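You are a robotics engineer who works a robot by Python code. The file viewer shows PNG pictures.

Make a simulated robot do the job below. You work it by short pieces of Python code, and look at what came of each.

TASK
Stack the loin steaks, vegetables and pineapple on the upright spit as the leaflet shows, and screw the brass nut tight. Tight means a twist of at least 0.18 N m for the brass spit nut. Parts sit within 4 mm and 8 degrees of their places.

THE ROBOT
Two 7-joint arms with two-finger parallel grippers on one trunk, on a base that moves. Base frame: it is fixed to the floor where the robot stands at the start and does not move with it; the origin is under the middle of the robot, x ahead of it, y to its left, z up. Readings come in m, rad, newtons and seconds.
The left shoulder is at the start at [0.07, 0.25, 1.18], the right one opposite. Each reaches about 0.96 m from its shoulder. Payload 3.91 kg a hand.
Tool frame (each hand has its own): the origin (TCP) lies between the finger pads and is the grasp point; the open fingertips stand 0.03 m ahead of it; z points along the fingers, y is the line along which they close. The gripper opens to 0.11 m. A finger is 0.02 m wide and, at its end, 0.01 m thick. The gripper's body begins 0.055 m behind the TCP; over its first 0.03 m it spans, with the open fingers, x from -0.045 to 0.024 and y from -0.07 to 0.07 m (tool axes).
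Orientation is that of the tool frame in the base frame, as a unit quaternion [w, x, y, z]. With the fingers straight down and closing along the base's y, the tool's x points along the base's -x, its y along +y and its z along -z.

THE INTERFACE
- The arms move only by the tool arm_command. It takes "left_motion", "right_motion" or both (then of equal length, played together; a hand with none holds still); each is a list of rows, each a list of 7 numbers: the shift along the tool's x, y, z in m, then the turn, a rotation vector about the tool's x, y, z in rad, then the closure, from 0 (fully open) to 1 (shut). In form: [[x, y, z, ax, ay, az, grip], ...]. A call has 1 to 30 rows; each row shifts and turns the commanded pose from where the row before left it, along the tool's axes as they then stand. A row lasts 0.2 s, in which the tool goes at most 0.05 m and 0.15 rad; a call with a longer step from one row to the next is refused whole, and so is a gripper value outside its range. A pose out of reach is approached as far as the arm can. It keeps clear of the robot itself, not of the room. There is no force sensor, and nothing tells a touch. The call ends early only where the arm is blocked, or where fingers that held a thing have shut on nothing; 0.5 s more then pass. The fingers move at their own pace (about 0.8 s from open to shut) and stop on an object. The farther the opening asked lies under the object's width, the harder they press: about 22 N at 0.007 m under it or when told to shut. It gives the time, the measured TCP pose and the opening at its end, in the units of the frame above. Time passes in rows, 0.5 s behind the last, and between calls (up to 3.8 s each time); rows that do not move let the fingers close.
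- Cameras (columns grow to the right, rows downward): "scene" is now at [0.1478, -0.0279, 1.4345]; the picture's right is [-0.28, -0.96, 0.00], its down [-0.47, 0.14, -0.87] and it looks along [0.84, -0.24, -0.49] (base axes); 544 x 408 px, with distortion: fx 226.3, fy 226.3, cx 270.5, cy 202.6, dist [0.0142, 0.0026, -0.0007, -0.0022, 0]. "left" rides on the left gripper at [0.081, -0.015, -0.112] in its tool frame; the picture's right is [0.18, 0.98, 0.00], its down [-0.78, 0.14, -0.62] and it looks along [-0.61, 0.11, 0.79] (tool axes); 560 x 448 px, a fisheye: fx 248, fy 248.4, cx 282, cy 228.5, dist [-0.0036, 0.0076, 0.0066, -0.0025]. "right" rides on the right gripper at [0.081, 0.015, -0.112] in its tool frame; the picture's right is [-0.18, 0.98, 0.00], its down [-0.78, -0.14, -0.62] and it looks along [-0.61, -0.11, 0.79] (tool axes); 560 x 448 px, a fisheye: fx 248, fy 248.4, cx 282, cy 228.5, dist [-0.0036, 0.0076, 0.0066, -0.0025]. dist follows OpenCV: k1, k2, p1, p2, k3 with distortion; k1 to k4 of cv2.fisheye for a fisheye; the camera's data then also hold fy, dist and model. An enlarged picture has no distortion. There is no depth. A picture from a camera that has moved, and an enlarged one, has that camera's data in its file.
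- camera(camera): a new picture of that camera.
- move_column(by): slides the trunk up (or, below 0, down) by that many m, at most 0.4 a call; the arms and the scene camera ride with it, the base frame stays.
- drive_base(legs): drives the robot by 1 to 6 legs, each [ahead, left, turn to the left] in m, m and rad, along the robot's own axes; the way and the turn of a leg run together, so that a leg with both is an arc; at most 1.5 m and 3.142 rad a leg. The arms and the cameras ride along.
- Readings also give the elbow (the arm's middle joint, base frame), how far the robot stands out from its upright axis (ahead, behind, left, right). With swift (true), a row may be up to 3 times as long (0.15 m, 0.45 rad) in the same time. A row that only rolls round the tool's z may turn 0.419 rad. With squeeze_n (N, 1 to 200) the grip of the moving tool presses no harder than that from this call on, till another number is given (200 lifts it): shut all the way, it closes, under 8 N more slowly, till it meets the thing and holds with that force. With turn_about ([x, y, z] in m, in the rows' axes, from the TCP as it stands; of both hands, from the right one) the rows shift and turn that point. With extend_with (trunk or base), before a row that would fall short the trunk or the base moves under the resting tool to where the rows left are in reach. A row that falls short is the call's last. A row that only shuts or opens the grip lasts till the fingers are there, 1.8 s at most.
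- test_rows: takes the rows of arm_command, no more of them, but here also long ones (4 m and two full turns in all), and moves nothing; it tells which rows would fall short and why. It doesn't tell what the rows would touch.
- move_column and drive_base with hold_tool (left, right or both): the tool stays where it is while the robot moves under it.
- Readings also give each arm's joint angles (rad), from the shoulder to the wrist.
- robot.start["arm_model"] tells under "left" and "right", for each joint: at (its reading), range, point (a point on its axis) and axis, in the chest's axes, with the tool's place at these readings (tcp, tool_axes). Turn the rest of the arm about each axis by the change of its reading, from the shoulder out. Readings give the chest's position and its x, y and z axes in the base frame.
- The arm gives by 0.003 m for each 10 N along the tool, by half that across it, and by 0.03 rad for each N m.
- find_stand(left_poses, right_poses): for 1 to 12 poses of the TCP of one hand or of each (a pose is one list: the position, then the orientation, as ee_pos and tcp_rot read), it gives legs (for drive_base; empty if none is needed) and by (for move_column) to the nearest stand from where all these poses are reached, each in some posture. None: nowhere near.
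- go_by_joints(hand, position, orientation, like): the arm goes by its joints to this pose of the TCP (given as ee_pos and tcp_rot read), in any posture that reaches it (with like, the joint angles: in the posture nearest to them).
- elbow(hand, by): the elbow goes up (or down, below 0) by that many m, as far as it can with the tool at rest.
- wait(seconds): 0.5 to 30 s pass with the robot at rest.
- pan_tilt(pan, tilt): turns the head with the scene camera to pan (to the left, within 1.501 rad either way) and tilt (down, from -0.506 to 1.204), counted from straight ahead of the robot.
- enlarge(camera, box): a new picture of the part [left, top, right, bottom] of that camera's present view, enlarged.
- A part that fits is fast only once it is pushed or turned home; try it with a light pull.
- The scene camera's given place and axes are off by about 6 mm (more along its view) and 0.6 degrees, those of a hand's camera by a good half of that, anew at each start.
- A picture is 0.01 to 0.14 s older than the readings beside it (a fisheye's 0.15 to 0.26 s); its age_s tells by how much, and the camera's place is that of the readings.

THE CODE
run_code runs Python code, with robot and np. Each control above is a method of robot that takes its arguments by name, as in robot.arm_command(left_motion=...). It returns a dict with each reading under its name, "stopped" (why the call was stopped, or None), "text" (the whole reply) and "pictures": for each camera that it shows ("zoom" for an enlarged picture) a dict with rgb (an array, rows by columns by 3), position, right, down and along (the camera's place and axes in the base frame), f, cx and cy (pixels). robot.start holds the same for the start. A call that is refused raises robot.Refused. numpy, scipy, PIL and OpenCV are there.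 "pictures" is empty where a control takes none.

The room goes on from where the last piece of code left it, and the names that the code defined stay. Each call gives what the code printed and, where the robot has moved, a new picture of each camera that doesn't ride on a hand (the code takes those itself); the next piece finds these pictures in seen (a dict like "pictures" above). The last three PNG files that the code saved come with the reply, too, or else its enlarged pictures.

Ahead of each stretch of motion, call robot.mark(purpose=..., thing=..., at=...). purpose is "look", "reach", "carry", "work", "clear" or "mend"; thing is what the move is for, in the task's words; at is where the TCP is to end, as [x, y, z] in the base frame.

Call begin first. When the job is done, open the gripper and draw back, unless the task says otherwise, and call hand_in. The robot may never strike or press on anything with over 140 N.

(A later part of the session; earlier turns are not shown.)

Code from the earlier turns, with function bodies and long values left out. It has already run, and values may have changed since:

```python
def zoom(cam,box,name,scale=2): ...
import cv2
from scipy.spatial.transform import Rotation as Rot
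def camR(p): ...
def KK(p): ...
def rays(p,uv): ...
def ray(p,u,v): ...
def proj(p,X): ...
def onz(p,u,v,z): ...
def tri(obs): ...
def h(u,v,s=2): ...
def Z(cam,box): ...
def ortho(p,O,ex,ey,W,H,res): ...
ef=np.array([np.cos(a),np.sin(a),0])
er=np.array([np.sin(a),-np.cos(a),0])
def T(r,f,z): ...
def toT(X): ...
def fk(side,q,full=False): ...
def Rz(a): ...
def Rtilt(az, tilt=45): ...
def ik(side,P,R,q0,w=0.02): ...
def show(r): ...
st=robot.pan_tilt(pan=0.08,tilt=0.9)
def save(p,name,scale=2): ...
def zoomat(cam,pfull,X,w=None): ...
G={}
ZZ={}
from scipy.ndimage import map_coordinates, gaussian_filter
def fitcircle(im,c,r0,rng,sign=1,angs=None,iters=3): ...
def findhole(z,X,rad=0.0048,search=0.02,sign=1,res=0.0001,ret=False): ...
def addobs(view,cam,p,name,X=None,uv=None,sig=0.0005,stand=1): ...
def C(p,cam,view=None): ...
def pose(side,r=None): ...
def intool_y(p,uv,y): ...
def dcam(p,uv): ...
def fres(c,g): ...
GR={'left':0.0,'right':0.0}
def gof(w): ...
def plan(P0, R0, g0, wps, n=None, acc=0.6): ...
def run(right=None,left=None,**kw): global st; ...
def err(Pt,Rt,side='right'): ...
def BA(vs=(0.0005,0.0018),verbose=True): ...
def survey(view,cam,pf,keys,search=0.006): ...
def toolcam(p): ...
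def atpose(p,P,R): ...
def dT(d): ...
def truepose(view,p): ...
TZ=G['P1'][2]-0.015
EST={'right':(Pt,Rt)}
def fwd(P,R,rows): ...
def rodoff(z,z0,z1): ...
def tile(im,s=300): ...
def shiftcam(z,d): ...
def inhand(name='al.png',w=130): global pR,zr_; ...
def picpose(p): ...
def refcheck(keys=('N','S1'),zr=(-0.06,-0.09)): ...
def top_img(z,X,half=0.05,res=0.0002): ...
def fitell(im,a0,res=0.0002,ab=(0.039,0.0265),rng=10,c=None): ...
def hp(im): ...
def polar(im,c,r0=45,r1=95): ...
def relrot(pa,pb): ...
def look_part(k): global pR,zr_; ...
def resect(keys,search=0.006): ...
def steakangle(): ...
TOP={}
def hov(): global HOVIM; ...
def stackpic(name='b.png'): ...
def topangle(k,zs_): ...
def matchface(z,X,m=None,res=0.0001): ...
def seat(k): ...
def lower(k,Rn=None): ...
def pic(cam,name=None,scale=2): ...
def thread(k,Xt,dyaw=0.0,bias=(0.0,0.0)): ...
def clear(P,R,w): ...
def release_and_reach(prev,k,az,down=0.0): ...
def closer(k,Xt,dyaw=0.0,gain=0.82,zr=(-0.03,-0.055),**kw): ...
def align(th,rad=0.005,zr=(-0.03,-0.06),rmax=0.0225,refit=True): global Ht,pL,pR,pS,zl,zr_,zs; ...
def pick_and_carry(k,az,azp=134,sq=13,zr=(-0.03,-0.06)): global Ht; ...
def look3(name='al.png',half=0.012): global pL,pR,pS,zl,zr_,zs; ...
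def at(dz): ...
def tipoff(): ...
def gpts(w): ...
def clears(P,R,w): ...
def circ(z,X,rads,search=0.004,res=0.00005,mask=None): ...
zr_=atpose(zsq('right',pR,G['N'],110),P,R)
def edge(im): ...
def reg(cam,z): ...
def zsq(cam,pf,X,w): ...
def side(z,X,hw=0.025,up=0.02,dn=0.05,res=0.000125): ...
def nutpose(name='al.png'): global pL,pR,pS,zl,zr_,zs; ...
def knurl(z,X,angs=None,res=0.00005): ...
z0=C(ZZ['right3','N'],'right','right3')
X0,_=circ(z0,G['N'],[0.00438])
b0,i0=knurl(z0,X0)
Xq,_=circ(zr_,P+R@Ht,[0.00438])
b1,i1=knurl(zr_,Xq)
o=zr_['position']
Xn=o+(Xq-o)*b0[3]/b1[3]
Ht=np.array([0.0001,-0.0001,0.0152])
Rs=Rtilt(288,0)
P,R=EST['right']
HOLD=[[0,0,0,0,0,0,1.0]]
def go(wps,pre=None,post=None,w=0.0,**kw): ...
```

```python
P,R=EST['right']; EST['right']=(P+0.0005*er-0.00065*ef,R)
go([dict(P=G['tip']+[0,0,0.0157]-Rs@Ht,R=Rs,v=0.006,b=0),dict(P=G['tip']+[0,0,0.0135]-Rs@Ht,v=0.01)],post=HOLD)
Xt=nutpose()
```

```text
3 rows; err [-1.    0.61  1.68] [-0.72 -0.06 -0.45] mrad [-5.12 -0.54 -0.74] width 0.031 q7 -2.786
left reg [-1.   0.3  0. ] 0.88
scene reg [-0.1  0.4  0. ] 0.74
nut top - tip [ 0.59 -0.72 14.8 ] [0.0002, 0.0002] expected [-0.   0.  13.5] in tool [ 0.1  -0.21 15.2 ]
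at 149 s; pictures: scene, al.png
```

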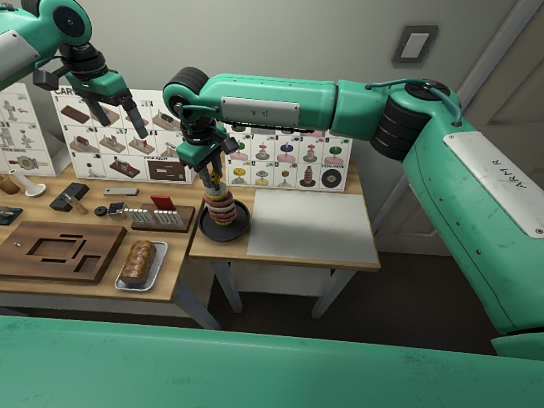

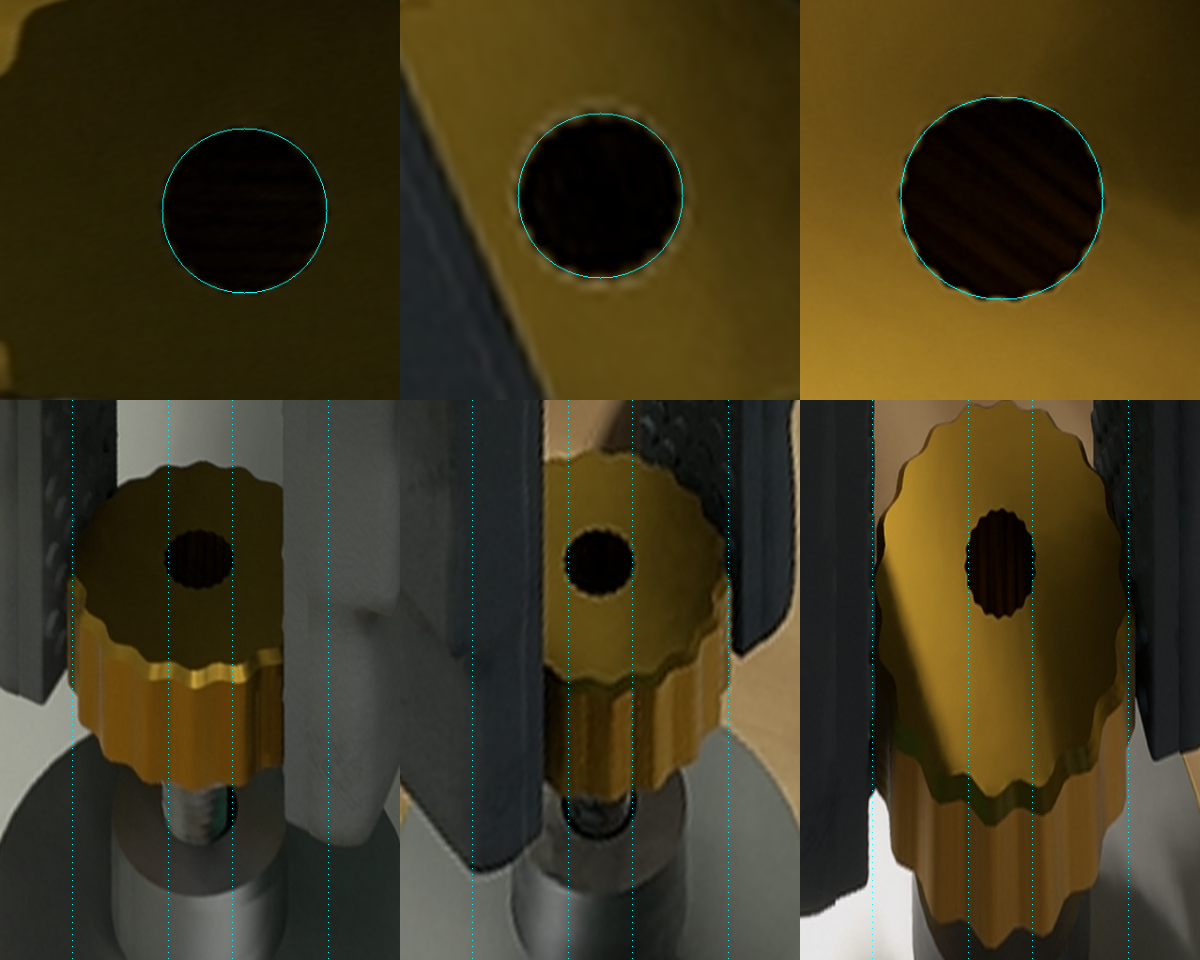

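```python
P,R=EST['right']; EST['right']=(P+0.0003*er-0.0004*ef,R)
go([dict(P=G['tip']+[0,0,0.0095]-Rs@Ht,R=Rs,v=0.01)],post=HOLD)
Xt=nutpose()
```

```text
4 rows; err [-1.21  0.39  2.28] [-0.5   0.29  1.24] mrad [-3.24  0.43 -1.25] width 0.031 q7 -2.786
left reg [-1.1  0.1  0. ] 0.88
scene reg [-0.1  0.5  0. ] 0.72
nut top - tip [-0.33 -0.06 10.8 ] [0.0001, 0.0001] expected [-0.   0.   9.5] in tool [ 0.12 -0.17 15.2 ]
at 150 s; pictures: scene, al.png
```

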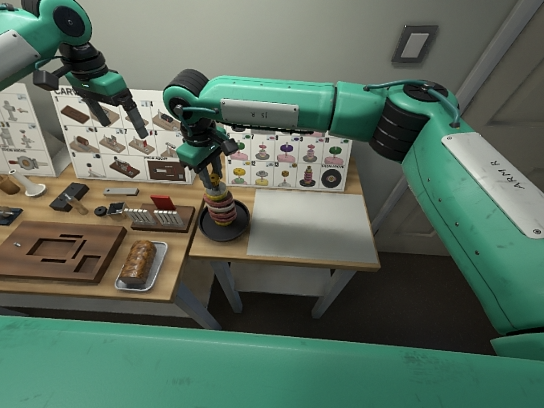

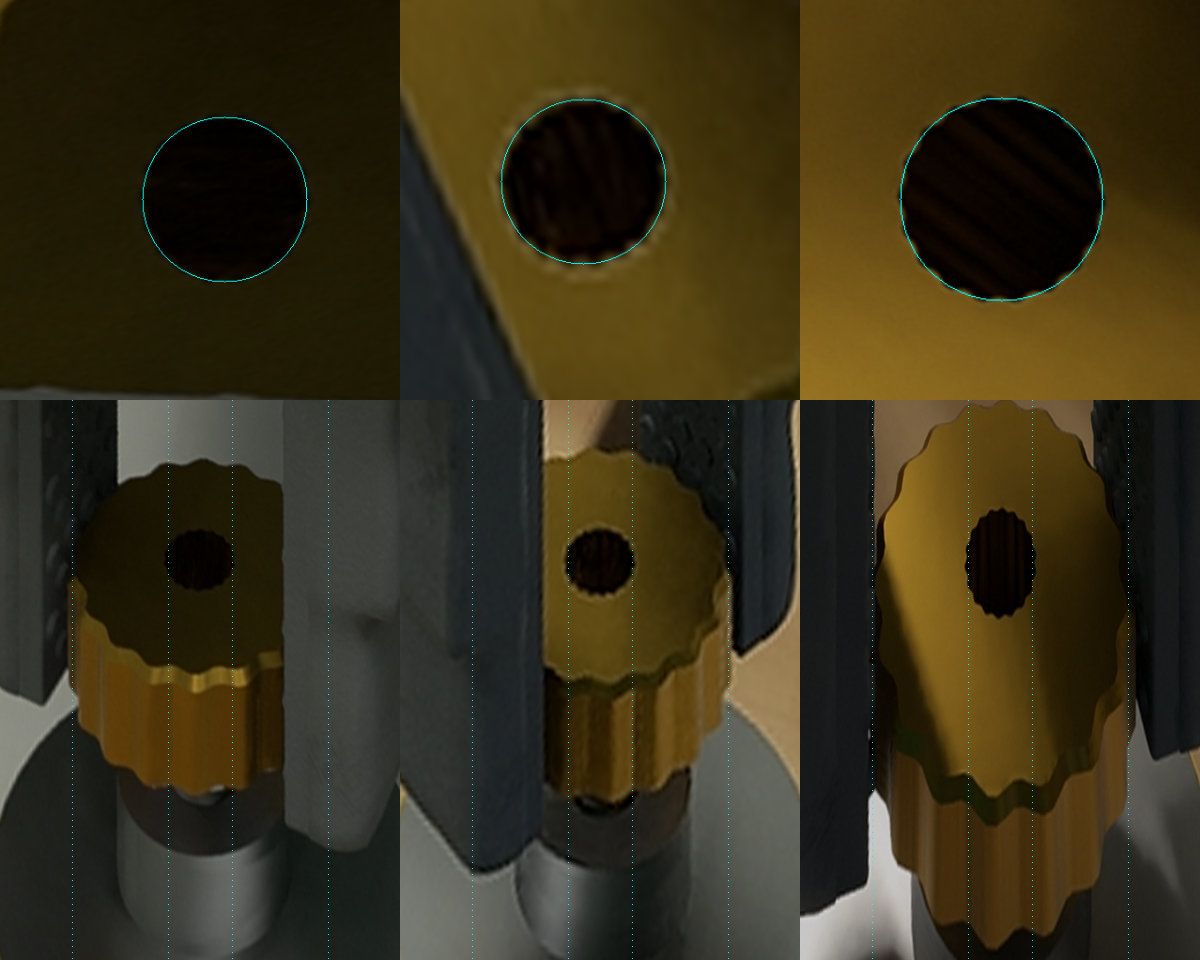

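```python
P,R=EST['right']; EST['right']=(P-0.0001*er+[0,0,0.0013],R)
go([dict(P=G['tip']+[0,0,0.0068]-Rs@Ht,R=Rs,v=0.01)],post=HOLD)
Xt=nutpose()
```

```text
4 rows; err [0.17 2.25 4.28] [-1.28 -0.35  3.27] mrad [-3.05  0.5  -0.49] width 0.031 q7 -2.789
left reg [-1.2  0.4  0. ] 0.88
scene reg [0.  0.2 0. ] 0.7
nut top - tip [-0.04  0.08  9.31] [0.0001, 0.0001] expected [-0.   0.   6.8] in tool [ 0.32 -0.1  15.2 ]
at 150 s; pictures: scene, al.png
```

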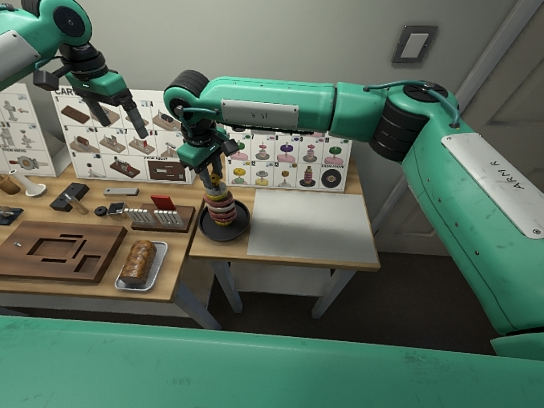

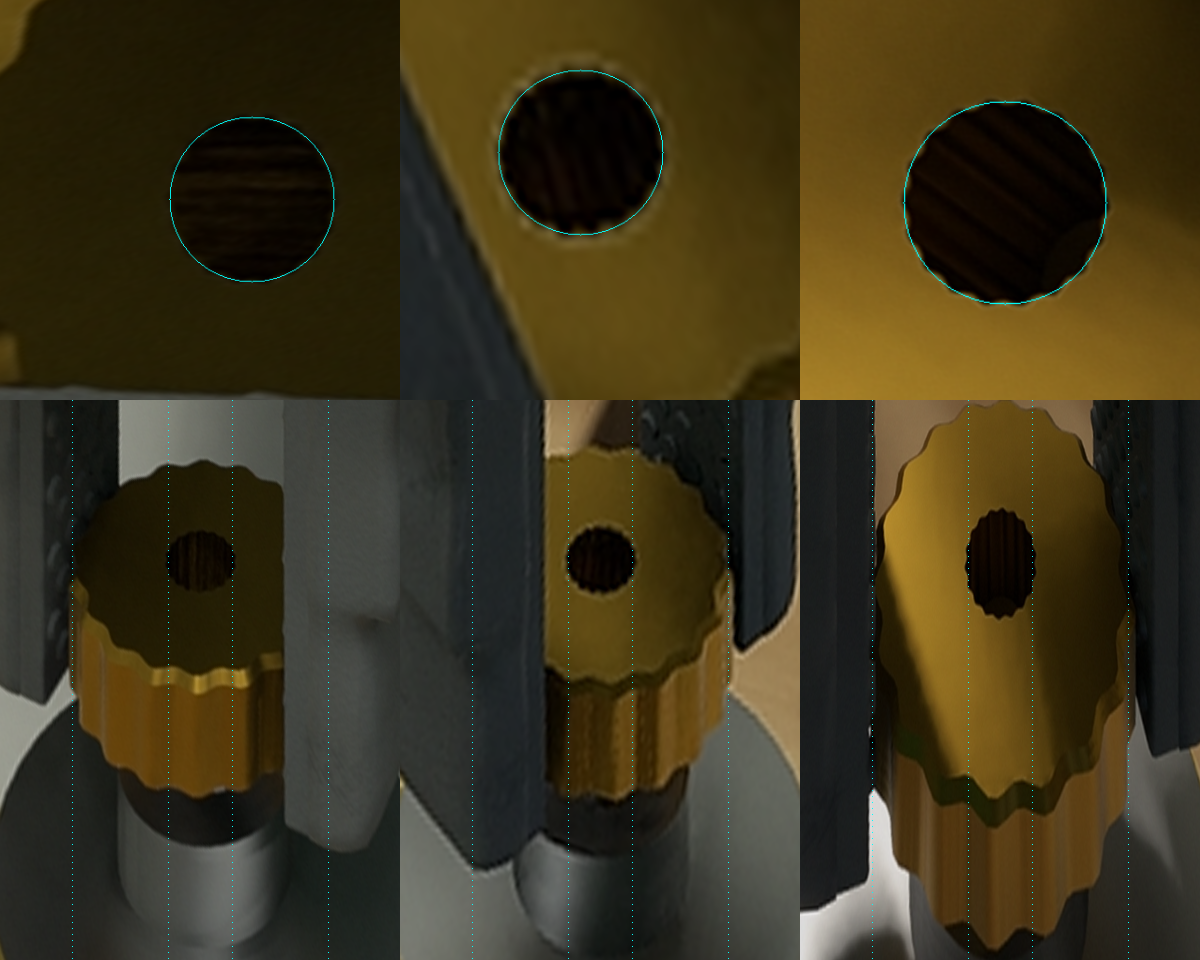

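```python
STK0=stackpic('stk0.png')
def turn(ang,dz,step=0.3,g=1.0,hold=True):
    n=int(np.ceil(abs(ang)/step)); wts=np.ones(n)
    if n>3: wts=np.r_[0.5,np.ones(n-1),0.5]
    wts/=wts.sum(); c=np.array([Ht[0],Ht[1],0]); rows=[]
    for w_ in wts:
        s=c-Rz(ang*w_)@c; rows.append([float(s[0]),float(s[1]),float(dz*w_),0,0,float(ang*w_),g])
    return rows+([[0,0,0,0,0,0,g]] if hold else [])
robot.mark(purpose='work',thing='brass spit nut',at=(G['tip']+[0,0,0.0045]-Rs@Ht).tolist())
go([],pre=turn(np.pi,0.0005))
Xt=nutpose(); STK=stackpic()
```

```text
13 rows; err [2.06 0.36 2.18] [0.66 0.17 0.99] mrad [-1.39 -4.78  2.4 ] width 0.0306 q7 0.351
left reg [-2.3  0.9  0. ] 0.88
scene reg [-0.3  0.3  0. ] 0.66
nut top - tip [-0.12  0.07  8.72] [0.0001, 0.0001] expected [0.  0.  6.3] in tool [-0.32 -0.28 15.2 ]
at 153 s; pictures: scene, stk0.png, al.png, b.png
```

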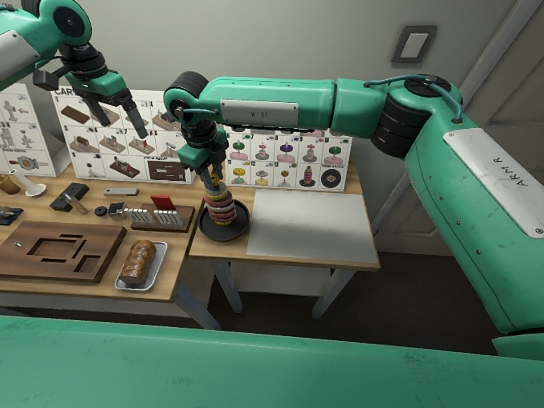

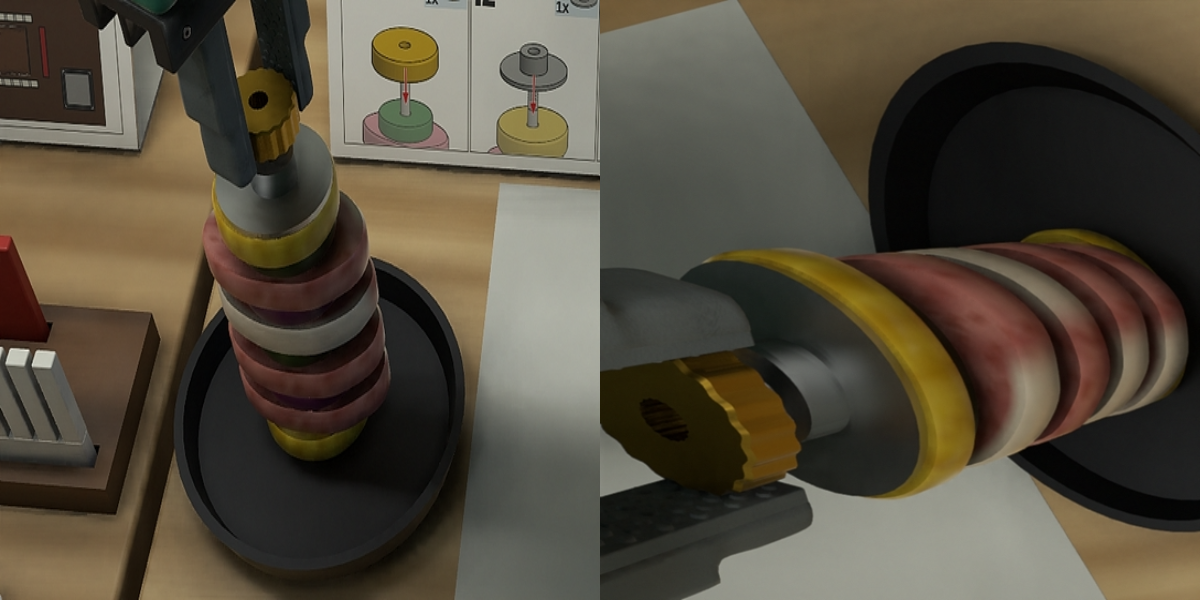

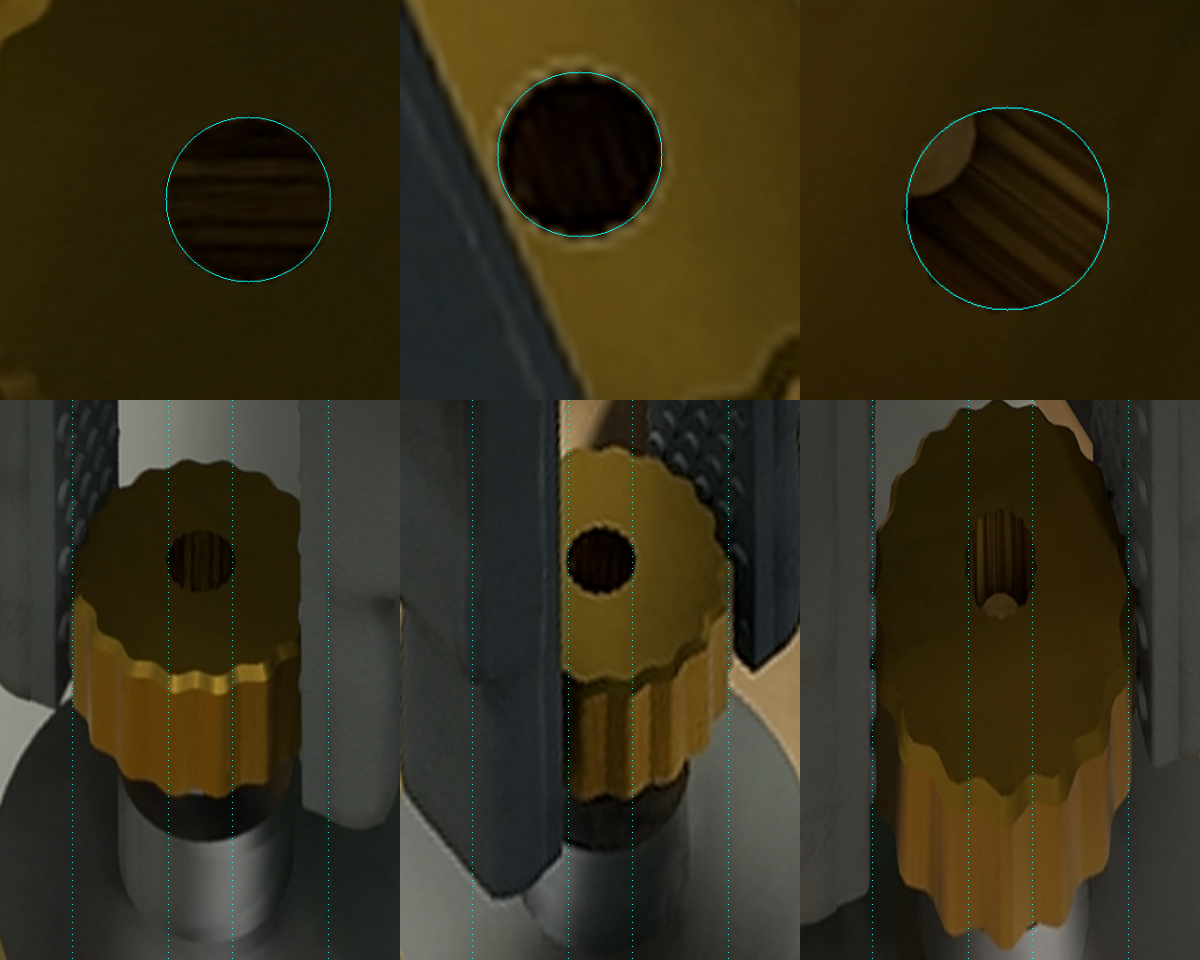

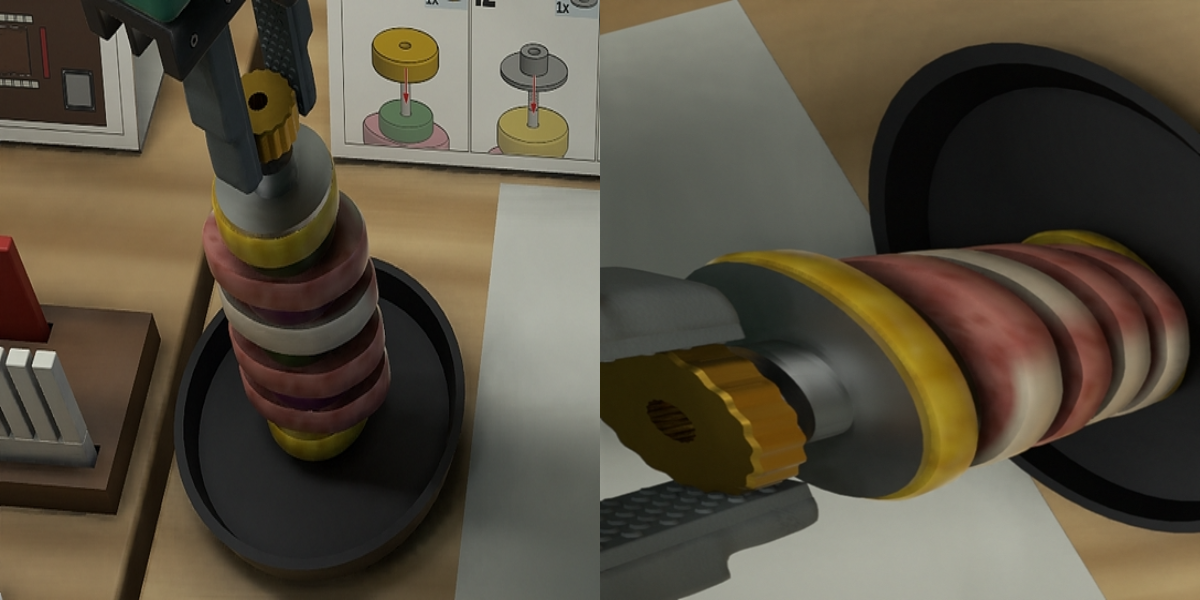

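```python
def nutcam():
    # nut seen from the hand camera: place in the fingers, knurl phase, depth of the spit's tip under the nut's top
    P,R=EST['right']; pR=pic('right'); z=atpose(zsq('right',pR,P+R@Ht,100),P,R)
    Xq,_=circ(z,P+R@Ht,[0.00438],0.005); b,i1=knurl(z,Xq); o=z['position']; Xn=o+(Xq-o)*0.01506/b[3]
    azc=np.degrees(np.arctan2(R[:,0]@ef,R[:,0]@er)); t=R.T@(Xn-P)
    im=top_img(z,Xn,0.006,0.00003); im=np.clip(im*(110/max(np.percentile(im,90),1)),0,255).astype(np.uint8)
    print('nut in tool',(t*1e3).round(2),'phase world',b[2],'phase in hand',round((b[2]-azc)%20,1))
    return t,np.hstack([tile(i1,400),tile(im,400)])
t,i0=nutcam()
go([],pre=turn(2.45,0.0002,hold=False))
t,i1=nutcam()
GO=gof(0.042)
go([],pre=[[0,0,-0.0015,0,0,0,1.0],[0,0,0,0,0,0,GO]]+turn(-5.59,0,step=0.4,g=GO))
t,i2=nutcam(); Xt=nutpose(); save(np.vstack([i0,i1,i2]),'a.png',1)
```

```text
nut in tool [ 0.15 -0.15 14.38] phase world 3.5 phase in hand 9.5
10 rows; err [-1.93  1.52  1.88] [0.76 0.24 2.07] mrad [-5.17 -0.41  2.16] width 0.0305 q7 2.796
nut in tool [ 0.06 -0.13 14.05] phase world 4.0 phase in hand 10.4
18 rows; err [-1.86  1.3   0.68] [-0.71 -0.04 -0.17] mrad [-6.11  2.37  1.88] width 0.0419 q7 -2.786
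nut in tool [ 0.08 -0.37 14.21] phase world 5.5 phase in hand 11.6
left reg [-1.   0.1  0. ] 0.83
scene reg [-0.2  0.2  0. ] 0.67
nut top - tip [0.01 0.04 8.27] [0.0001, 0.0001] expected [0.  0.  7.6] in tool [-0.5  -0.53 15.2 ]
at 159 s; pictures: scene, al.png, a.png
```

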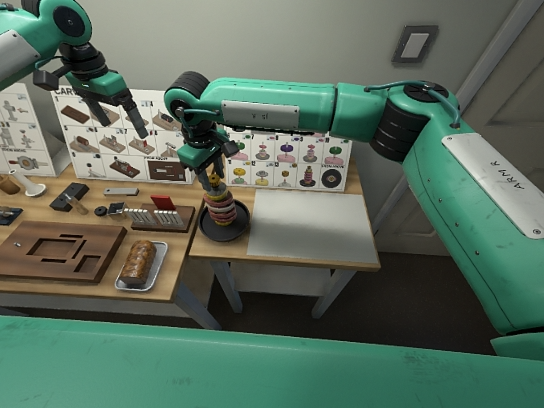

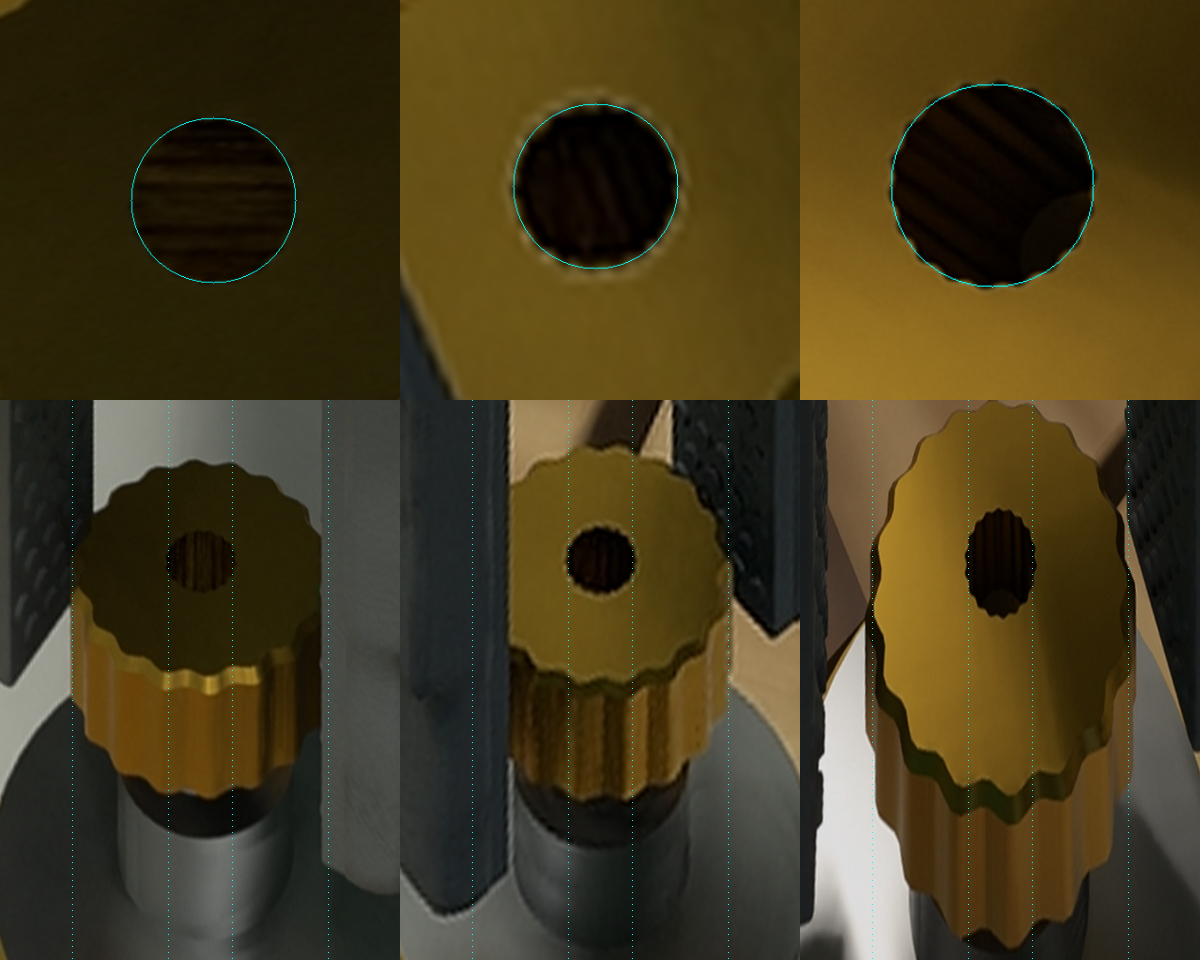

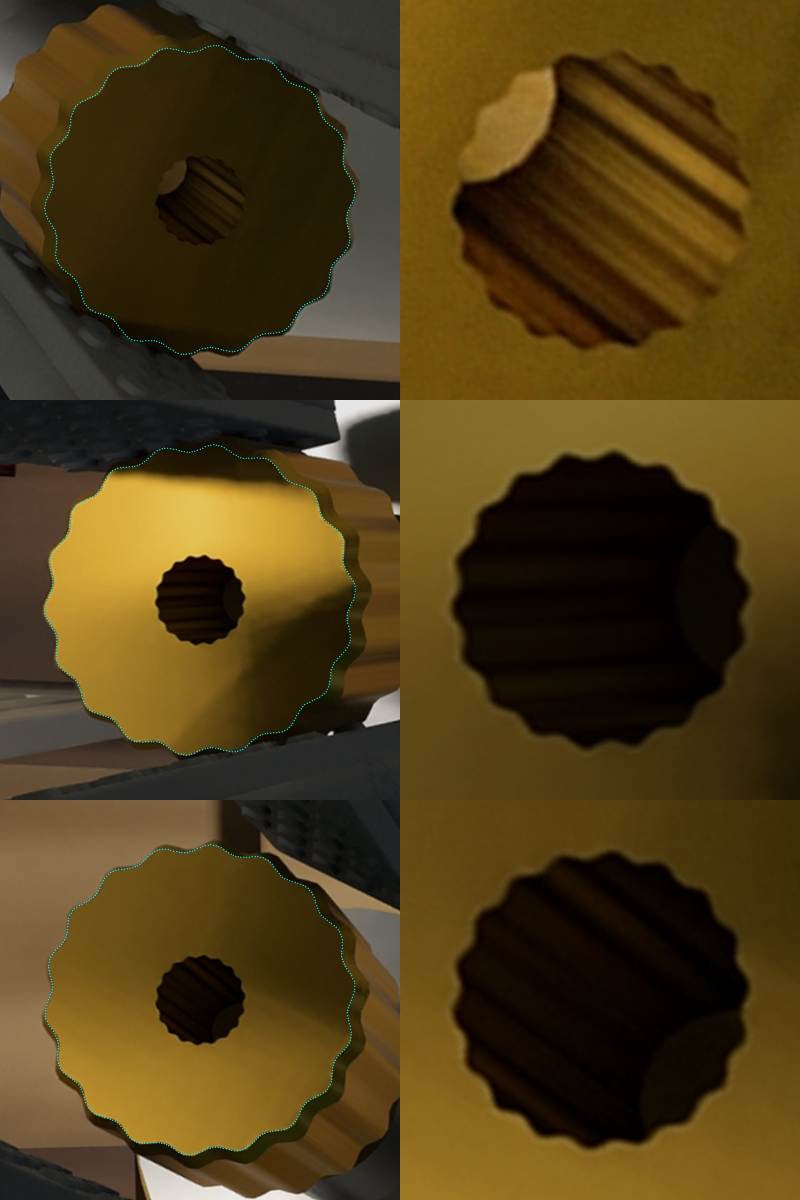

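```python
def stackturn():
    pL=pic('left'); z=zsq('left',pL,G['tip']-[0,0,.09],76); z0=STK0[1]; out=[]
    def sh(X,ex,ey,w,hh,m=0.008):
        res=0.0002; A=ortho(z0,X-w/2*ex-hh/2*ey,ex,ey,w+1e-6,hh+1e-6,res); B=ortho(z,X-(w/2+m)*ex-(hh/2+.003)*ey,ex,ey,w+2*m+1e-6,hh+.006+1e-6,res)
        f=lambda im:(np.log(im[...,1].astype(np.float32)+15))
        cc=cv2.matchTemplate(f(B),f(A),cv2.TM_CCOEFF_NORMED); v,u=np.unravel_index(cc.argmax(),cc.shape); return (u*res-m),cc[v,u]
    b,c=sh(np.r_[G['tip'][:2],TZ+0.022]-0.075*ef,ef,er,0.024,0.03)
    for k in ('S1','S2','S3','S4'):
        s,c=sh(np.r_[G['tip'][:2],TZ+TOP[k]-0.008]-0.038*er,ef,np.array([0,0,-1.]),0.028,0.009); out.append((k,round(float(np.degrees((s-b)/0.039)),1),round(float(c),2)))
    print('pan shift',round(b*1e3,1),'steaks turned cw',out)
def stroke(ang=5.59,sq=8):
    robot.mark(purpose='work',thing='brass spit nut',at=(G['tip']+[0,0,0.0045]-Rs@Ht).tolist())
    go([],pre=HOLD+turn(ang,0.00125*ang/6.283,step=0.38,hold=False),squeeze_n=sq); t,i1=nutcam(); stackturn(); return i1
def rewind(ang=5.59):
    go([],pre=[[0,0,0,0,0,0,GO]]+turn(-ang,0,step=0.4,g=GO)); t,i2=nutcam(); return nutpose()
stackturn()
i1=stroke(); Xt=rewind(); STK=stackpic()
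```

```text
pan shift -0.4 steaks turned cw [('S1', 0.3, 1.0), ('S2', 0.3, 1.0), ('S3', 0.3, 1.0), ('S4', 0.3, 1.0)]
17 rows; err [-1.56  0.6   2.29] [-1.31 -1.2  -0.86] mrad [-3.09 -0.36 -5.31] width 0.0309 q7 2.803
nut in tool [ 0.21 -0.09 13.89] phase world 15.5 phase in hand 1.9
pan shift -0.2 steaks turned cw [('S1', 0.0, 1.0), ('S2', 0.0, 1.0), ('S3', 0.0, 1.0), ('S4', 0.0, 1.0)]
17 rows; err [-1.58  1.02  2.39] [-1.08 -0.2   1.26] mrad [-6.02 -0.77  3.96] width 0.042 q7 -2.791
nut in tool [ 0.52 -0.14 14.21] phase world 15.0 phase in hand 1.1
left reg [-0.9  0.1  0. ] 0.82
scene reg [-0.3  0.4  0. ] 0.64
nut top - tip [-0.01  0.04  7.  ] [0.0001, 0.0001] expected [0.   0.   6.49] in tool [-0.05 -0.3  15.2 ]
at 168 s; pictures: scene, al.png, b.png
```

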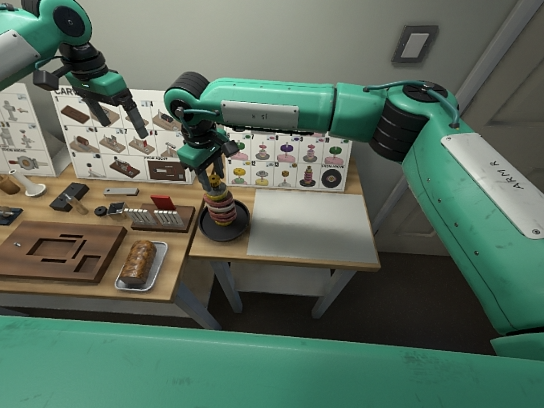

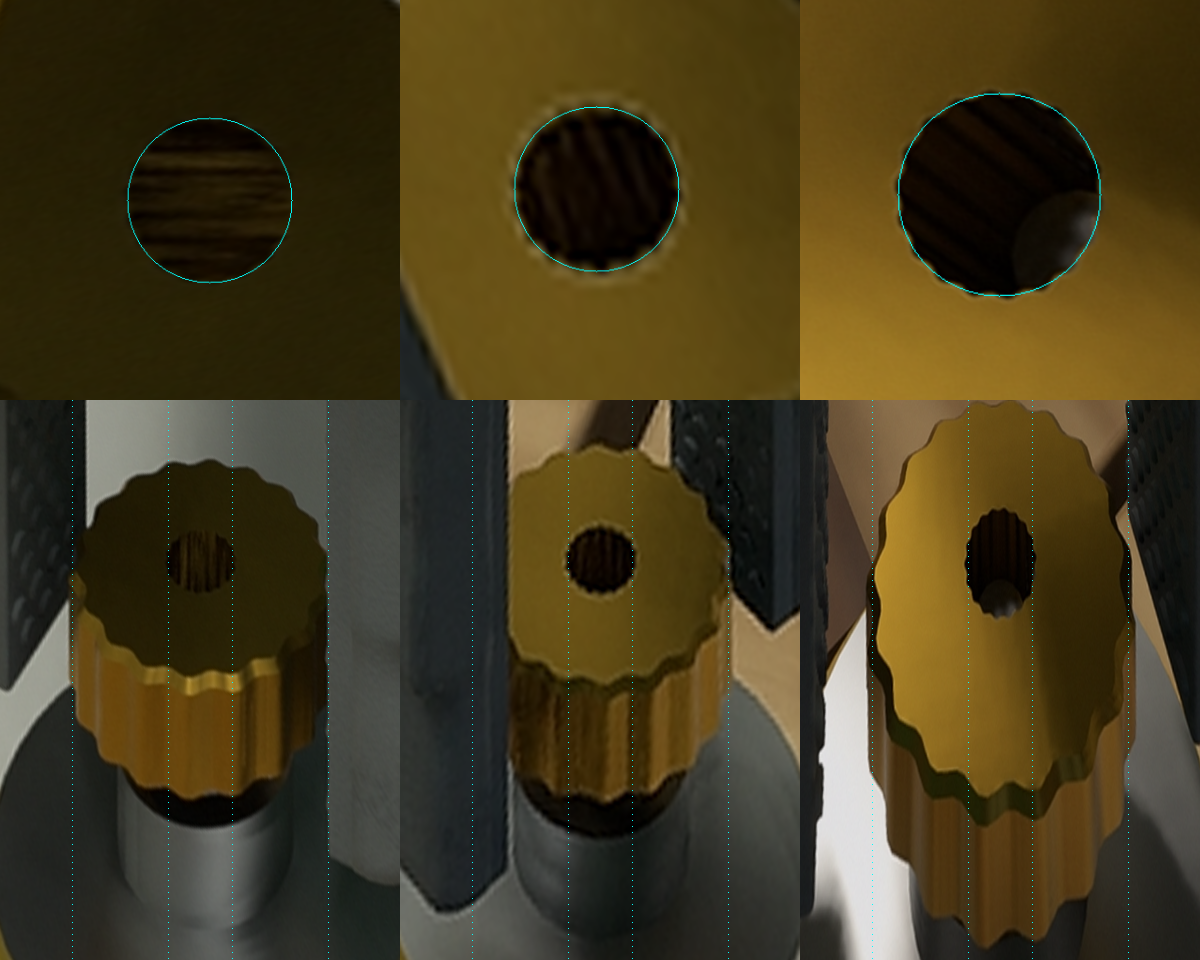

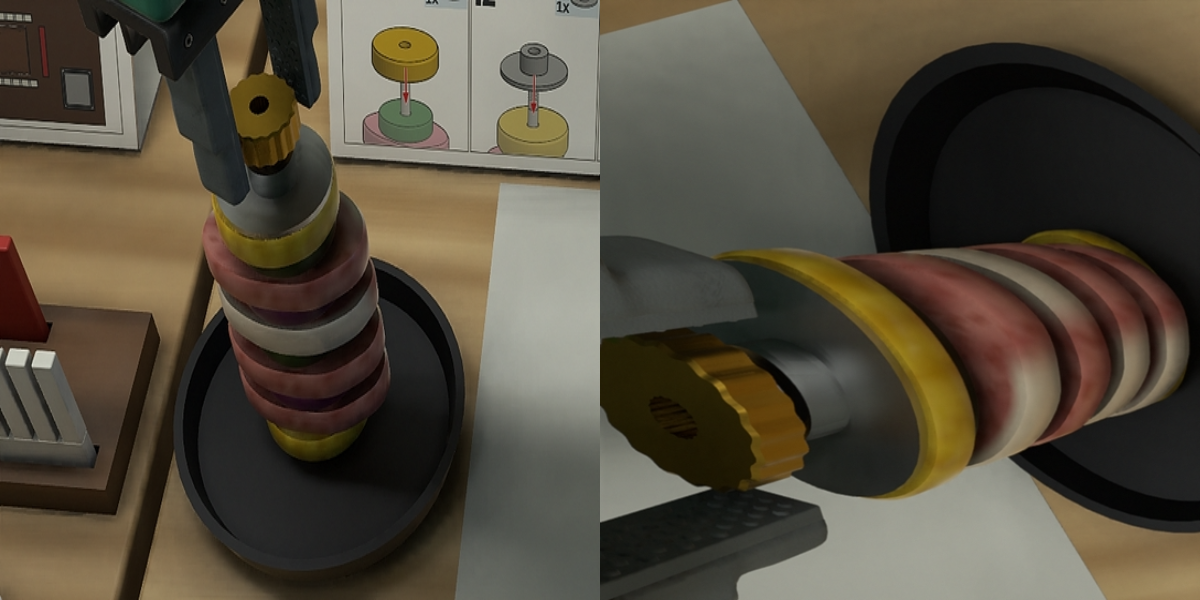

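```python
i1=stroke(); Xt=rewind()
```

```text
17 rows; err [-0.99  0.33 -0.6 ] [-1.45 -0.25 -0.41] mrad [-4.37 -4.45 -1.95] width 0.0309 q7 2.8
nut in tool [-1.18 -0.13 13.41] phase world 3.5 phase in hand 9.9
pan shift -0.2 steaks turned cw [('S1', 0.0, 1.0), ('S2', 0.3, 1.0), ('S3', 0.0, 1.0), ('S4', 0.0, 1.0)]
17 rows; err [-1.44  1.31 -0.2 ] [-1.56  1.34 -0.64] mrad [-4.77  1.48  6.11] width 0.0417 q7 -2.794
nut in tool [ 0.16 -0.48 13.41] phase world 5.0 phase in hand 11.1
left reg [-0.8  0.1  0. ] 0.79
scene reg [-0.3  0.5  0. ] 0.6
nut top - tip [0.02 0.01 5.82] [0.0, 0.0] expected [0.   0.   5.38] in tool [-1.04 -0.71 15.2 ]
at 177 s; pictures: scene, al.png
```

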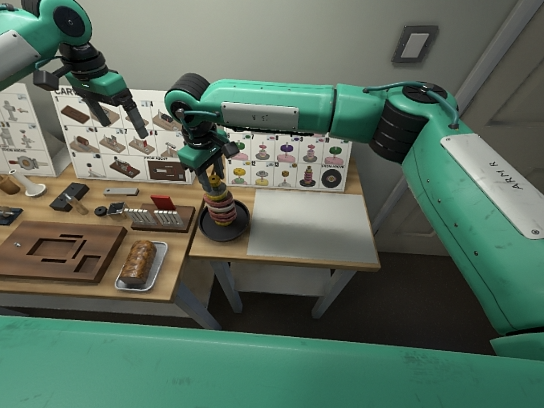

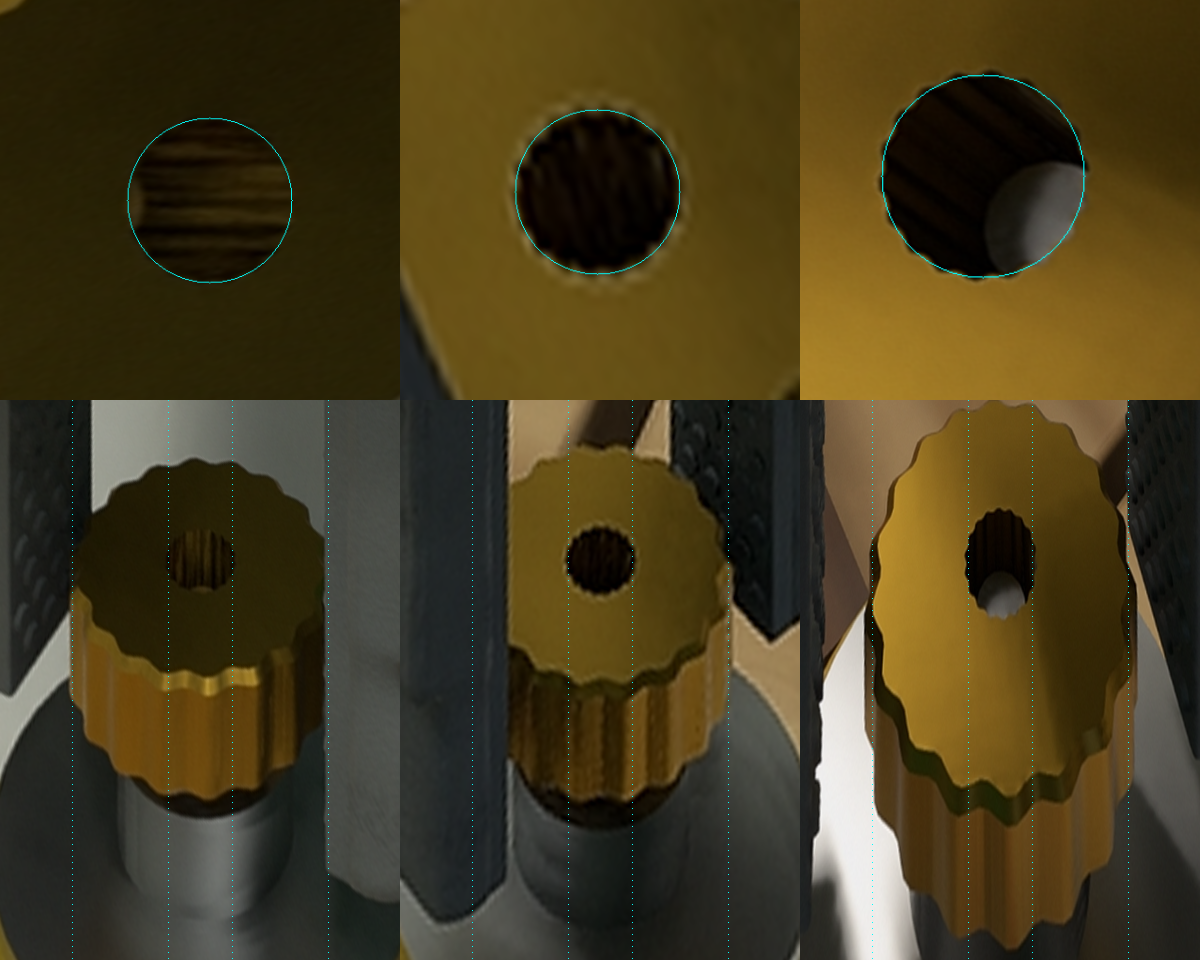

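```python
def nutcam():
    P,R=EST['right']; pR=pic('right'); z=atpose(zsq('right',pR,P+R@Ht,100),P,R)
    Xq,_=circ(z,P+R@Ht,[0.00438],0.005); b,i1=knurl(z,Xq); o=z['position']; Xn=o+(Xq-o)*0.01506/b[3]
    azc=np.degrees(np.arctan2(R[:,0]@ef,R[:,0]@er)); t=R.T@(Xn-P); ph=(b[2]-azc)%20
    # depth of the spit's tip under the nut's top, from its edge in the hole
    im=top_img(z,Xn,0.006,0.00003); g=gaussian_filter(np.log(im.astype(float)+12),(2,2,0)); E=np.sqrt((np.gradient(g,axis=0)**2+np.gradient(g,axis=1)**2).sum(2))
    best=[]; a=np.linspace(0,2*np.pi,120)
    for d in np.arange(0.002,0.009,0.00002):
        ring=Xn-[0,0,d]+0.00303*(np.outer(np.cos(a),er)+np.outer(np.sin(a),ef)); ring=o+(ring-o)*(Xn[2]-o[2])/(Xn[2]-d-o[2])-Xn
        m=np.linalg.norm(ring,axis=1)<0.0039
        if m.sum()>10: best.append((map_coordinates(E,[200-ring[m]@ef/3e-5,200+ring[m]@er/3e-5],order=1).mean(),d))
    d=max(best)[1]; im=np.clip(im*(110/max(np.percentile(im,90),1)),0,255).astype(np.uint8)
    print('nut in tool',(t*1e3).round(2),'phase world',b[2],'in hand',round(ph,1),'tip depth',round(d*1e3,2))
    return (t,ph,d),np.hstack([tile(i1,400),tile(im,400)])
def stackturn():
    pL=pic('left'); z=zsq('left',pL,G['tip']-[0,0,.09],76); z0=STK0[1]; out=[]
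    def sh(X,ex,ey,w,hh,m=0.016):
        res=0.0002; A=ortho(z0,X-w/2*ex-hh/2*ey,ex,ey,w+1e-6,hh+1e-6,res); B=ortho(z,X-(w/2+m)*ex-(hh/2+.003)*ey,ex,ey,w+2*m+1e-6,hh+.006+1e-6,res)
        f=lambda im:(np.log(im[...,1].astype(np.float32)+15))
        cc=cv2.matchTemplate(f(B),f(A),cv2.TM_CCOEFF_NORMED); v,u=np.unravel_index(cc.argmax(),cc.shape); return (u*res-m),cc[v,u]
    b,c=sh(np.r_[G['tip'][:2],TZ+0.022]-0.075*ef,ef,er,0.024,0.03)
    for k in ('S1','S2','S3','S4'):
        s,c=sh(np.r_[G['tip'][:2],TZ+TOP[k]-0.008]-0.038*er,ef,np.array([0,0,-1.]),0.028,0.009); out.append((k,round(float(np.degrees((s-b)/0.039)),1),round(float(c),2)))
    print('pan shift',round(b*1e3,1),'steaks turned cw',out); return max(abs(o[1]) for o in out)
nutcam()
go([],pre=HOLD+turn(3.59,0.0004,step=0.36),squeeze_n=8); (t,ph0,d),im=nutcam(); mv=stackturn()
left=2.0
while left>0.01 and mv<1.5:
    go([],pre=turn(0.5,0.0001,step=0.25)); left-=0.5
    (t,ph,d),im=nutcam(); mv=stackturn()
    if abs((ph-ph0+10)%20-10)>3: break
    ph0=ph
print('left',left); save(im,'a.png',1); STK=stackpic()
```

```text
nut in tool [ 0.16 -0.48 13.41] phase world 5.0 in hand 11.1 tip depth 5.94
13 rows; err [-1.15  1.29  0.1 ] [ 0.18  0.71 -0.85] mrad [-4.29 -1.3  -1.67] width 0.0308 q7 0.805
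nut in tool [-2.03 -0.23 13.89] phase world 9.0 in hand 0.8 tip depth 5.18
pan shift -0.8 steaks turned cw [('S1', 0.3, 0.99), ('S2', 0.0, 1.0), ('S3', 0.0, 1.0), ('S4', 0.0, 1.0)]
3 rows; err [-0.7  1.5  0.1] [-0.12  1.8  -1.58] mrad [-3.74 -0.32  0.83] width 0.0308 q7 1.3
nut in tool [-1.93 -0.14 13.57] phase world 0.5 in hand 0.9 tip depth 5.16
pan shift -0.6 steaks turned cw [('S1', 0.0, 1.0), ('S2', 0.0, 1.0), ('S3', 0.0, 1.0), ('S4', 0.0, 1.0)]
3 rows; err [0.27 1.35 0.1 ] [ 0.78  1.52 -1.18] mrad [-4.29  0.48 -4.48] width 0.0308 q7 1.806
nut in tool [-1.84 -0.15 13.57] phase world 12.0 in hand 1.1 tip depth 4.98
pan shift -0.6 steaks turned cw [('S1', 0.0, 0.99), ('S2', 0.0, 1.0), ('S3', 0.0, 1.0), ('S4', 0.0, 1.0)]
3 rows; err [0.49 1.08 0.1 ] [ 0.32  1.8  -0.89] mrad [-3.78 -3.54 -1.12] width 0.0308 q7 2.3
nut in tool [-1.67 -0.1  13.41] phase world 3.0 in hand 0.7 tip depth 4.84
pan shift -0.4 steaks turned cw [('S1', 0.0, 1.0), ('S2', 0.0, 1.0), ('S3', 0.0, 1.0), ('S4', 0.0, 1.0)]
3 rows; err [0.42 0.64 0.3 ] [ 0.49  1.7  -1.96] mrad [-4.37 -1.54 -4.32] width 0.0308 q7 2.803
nut in tool [-1.19 -0.08 13.41] phase world 14.0 in hand 0.4 tip depth 4.72
pan shift -0.2 steaks turned cw [('S1', 0.0, 0.99), ('S2', 0.0, 1.0), ('S3', 0.0, 1.0), ('S4', 0.0, 1.0)]
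left 0.0
at 184 s; pictures: scene, a.png, b.png
```

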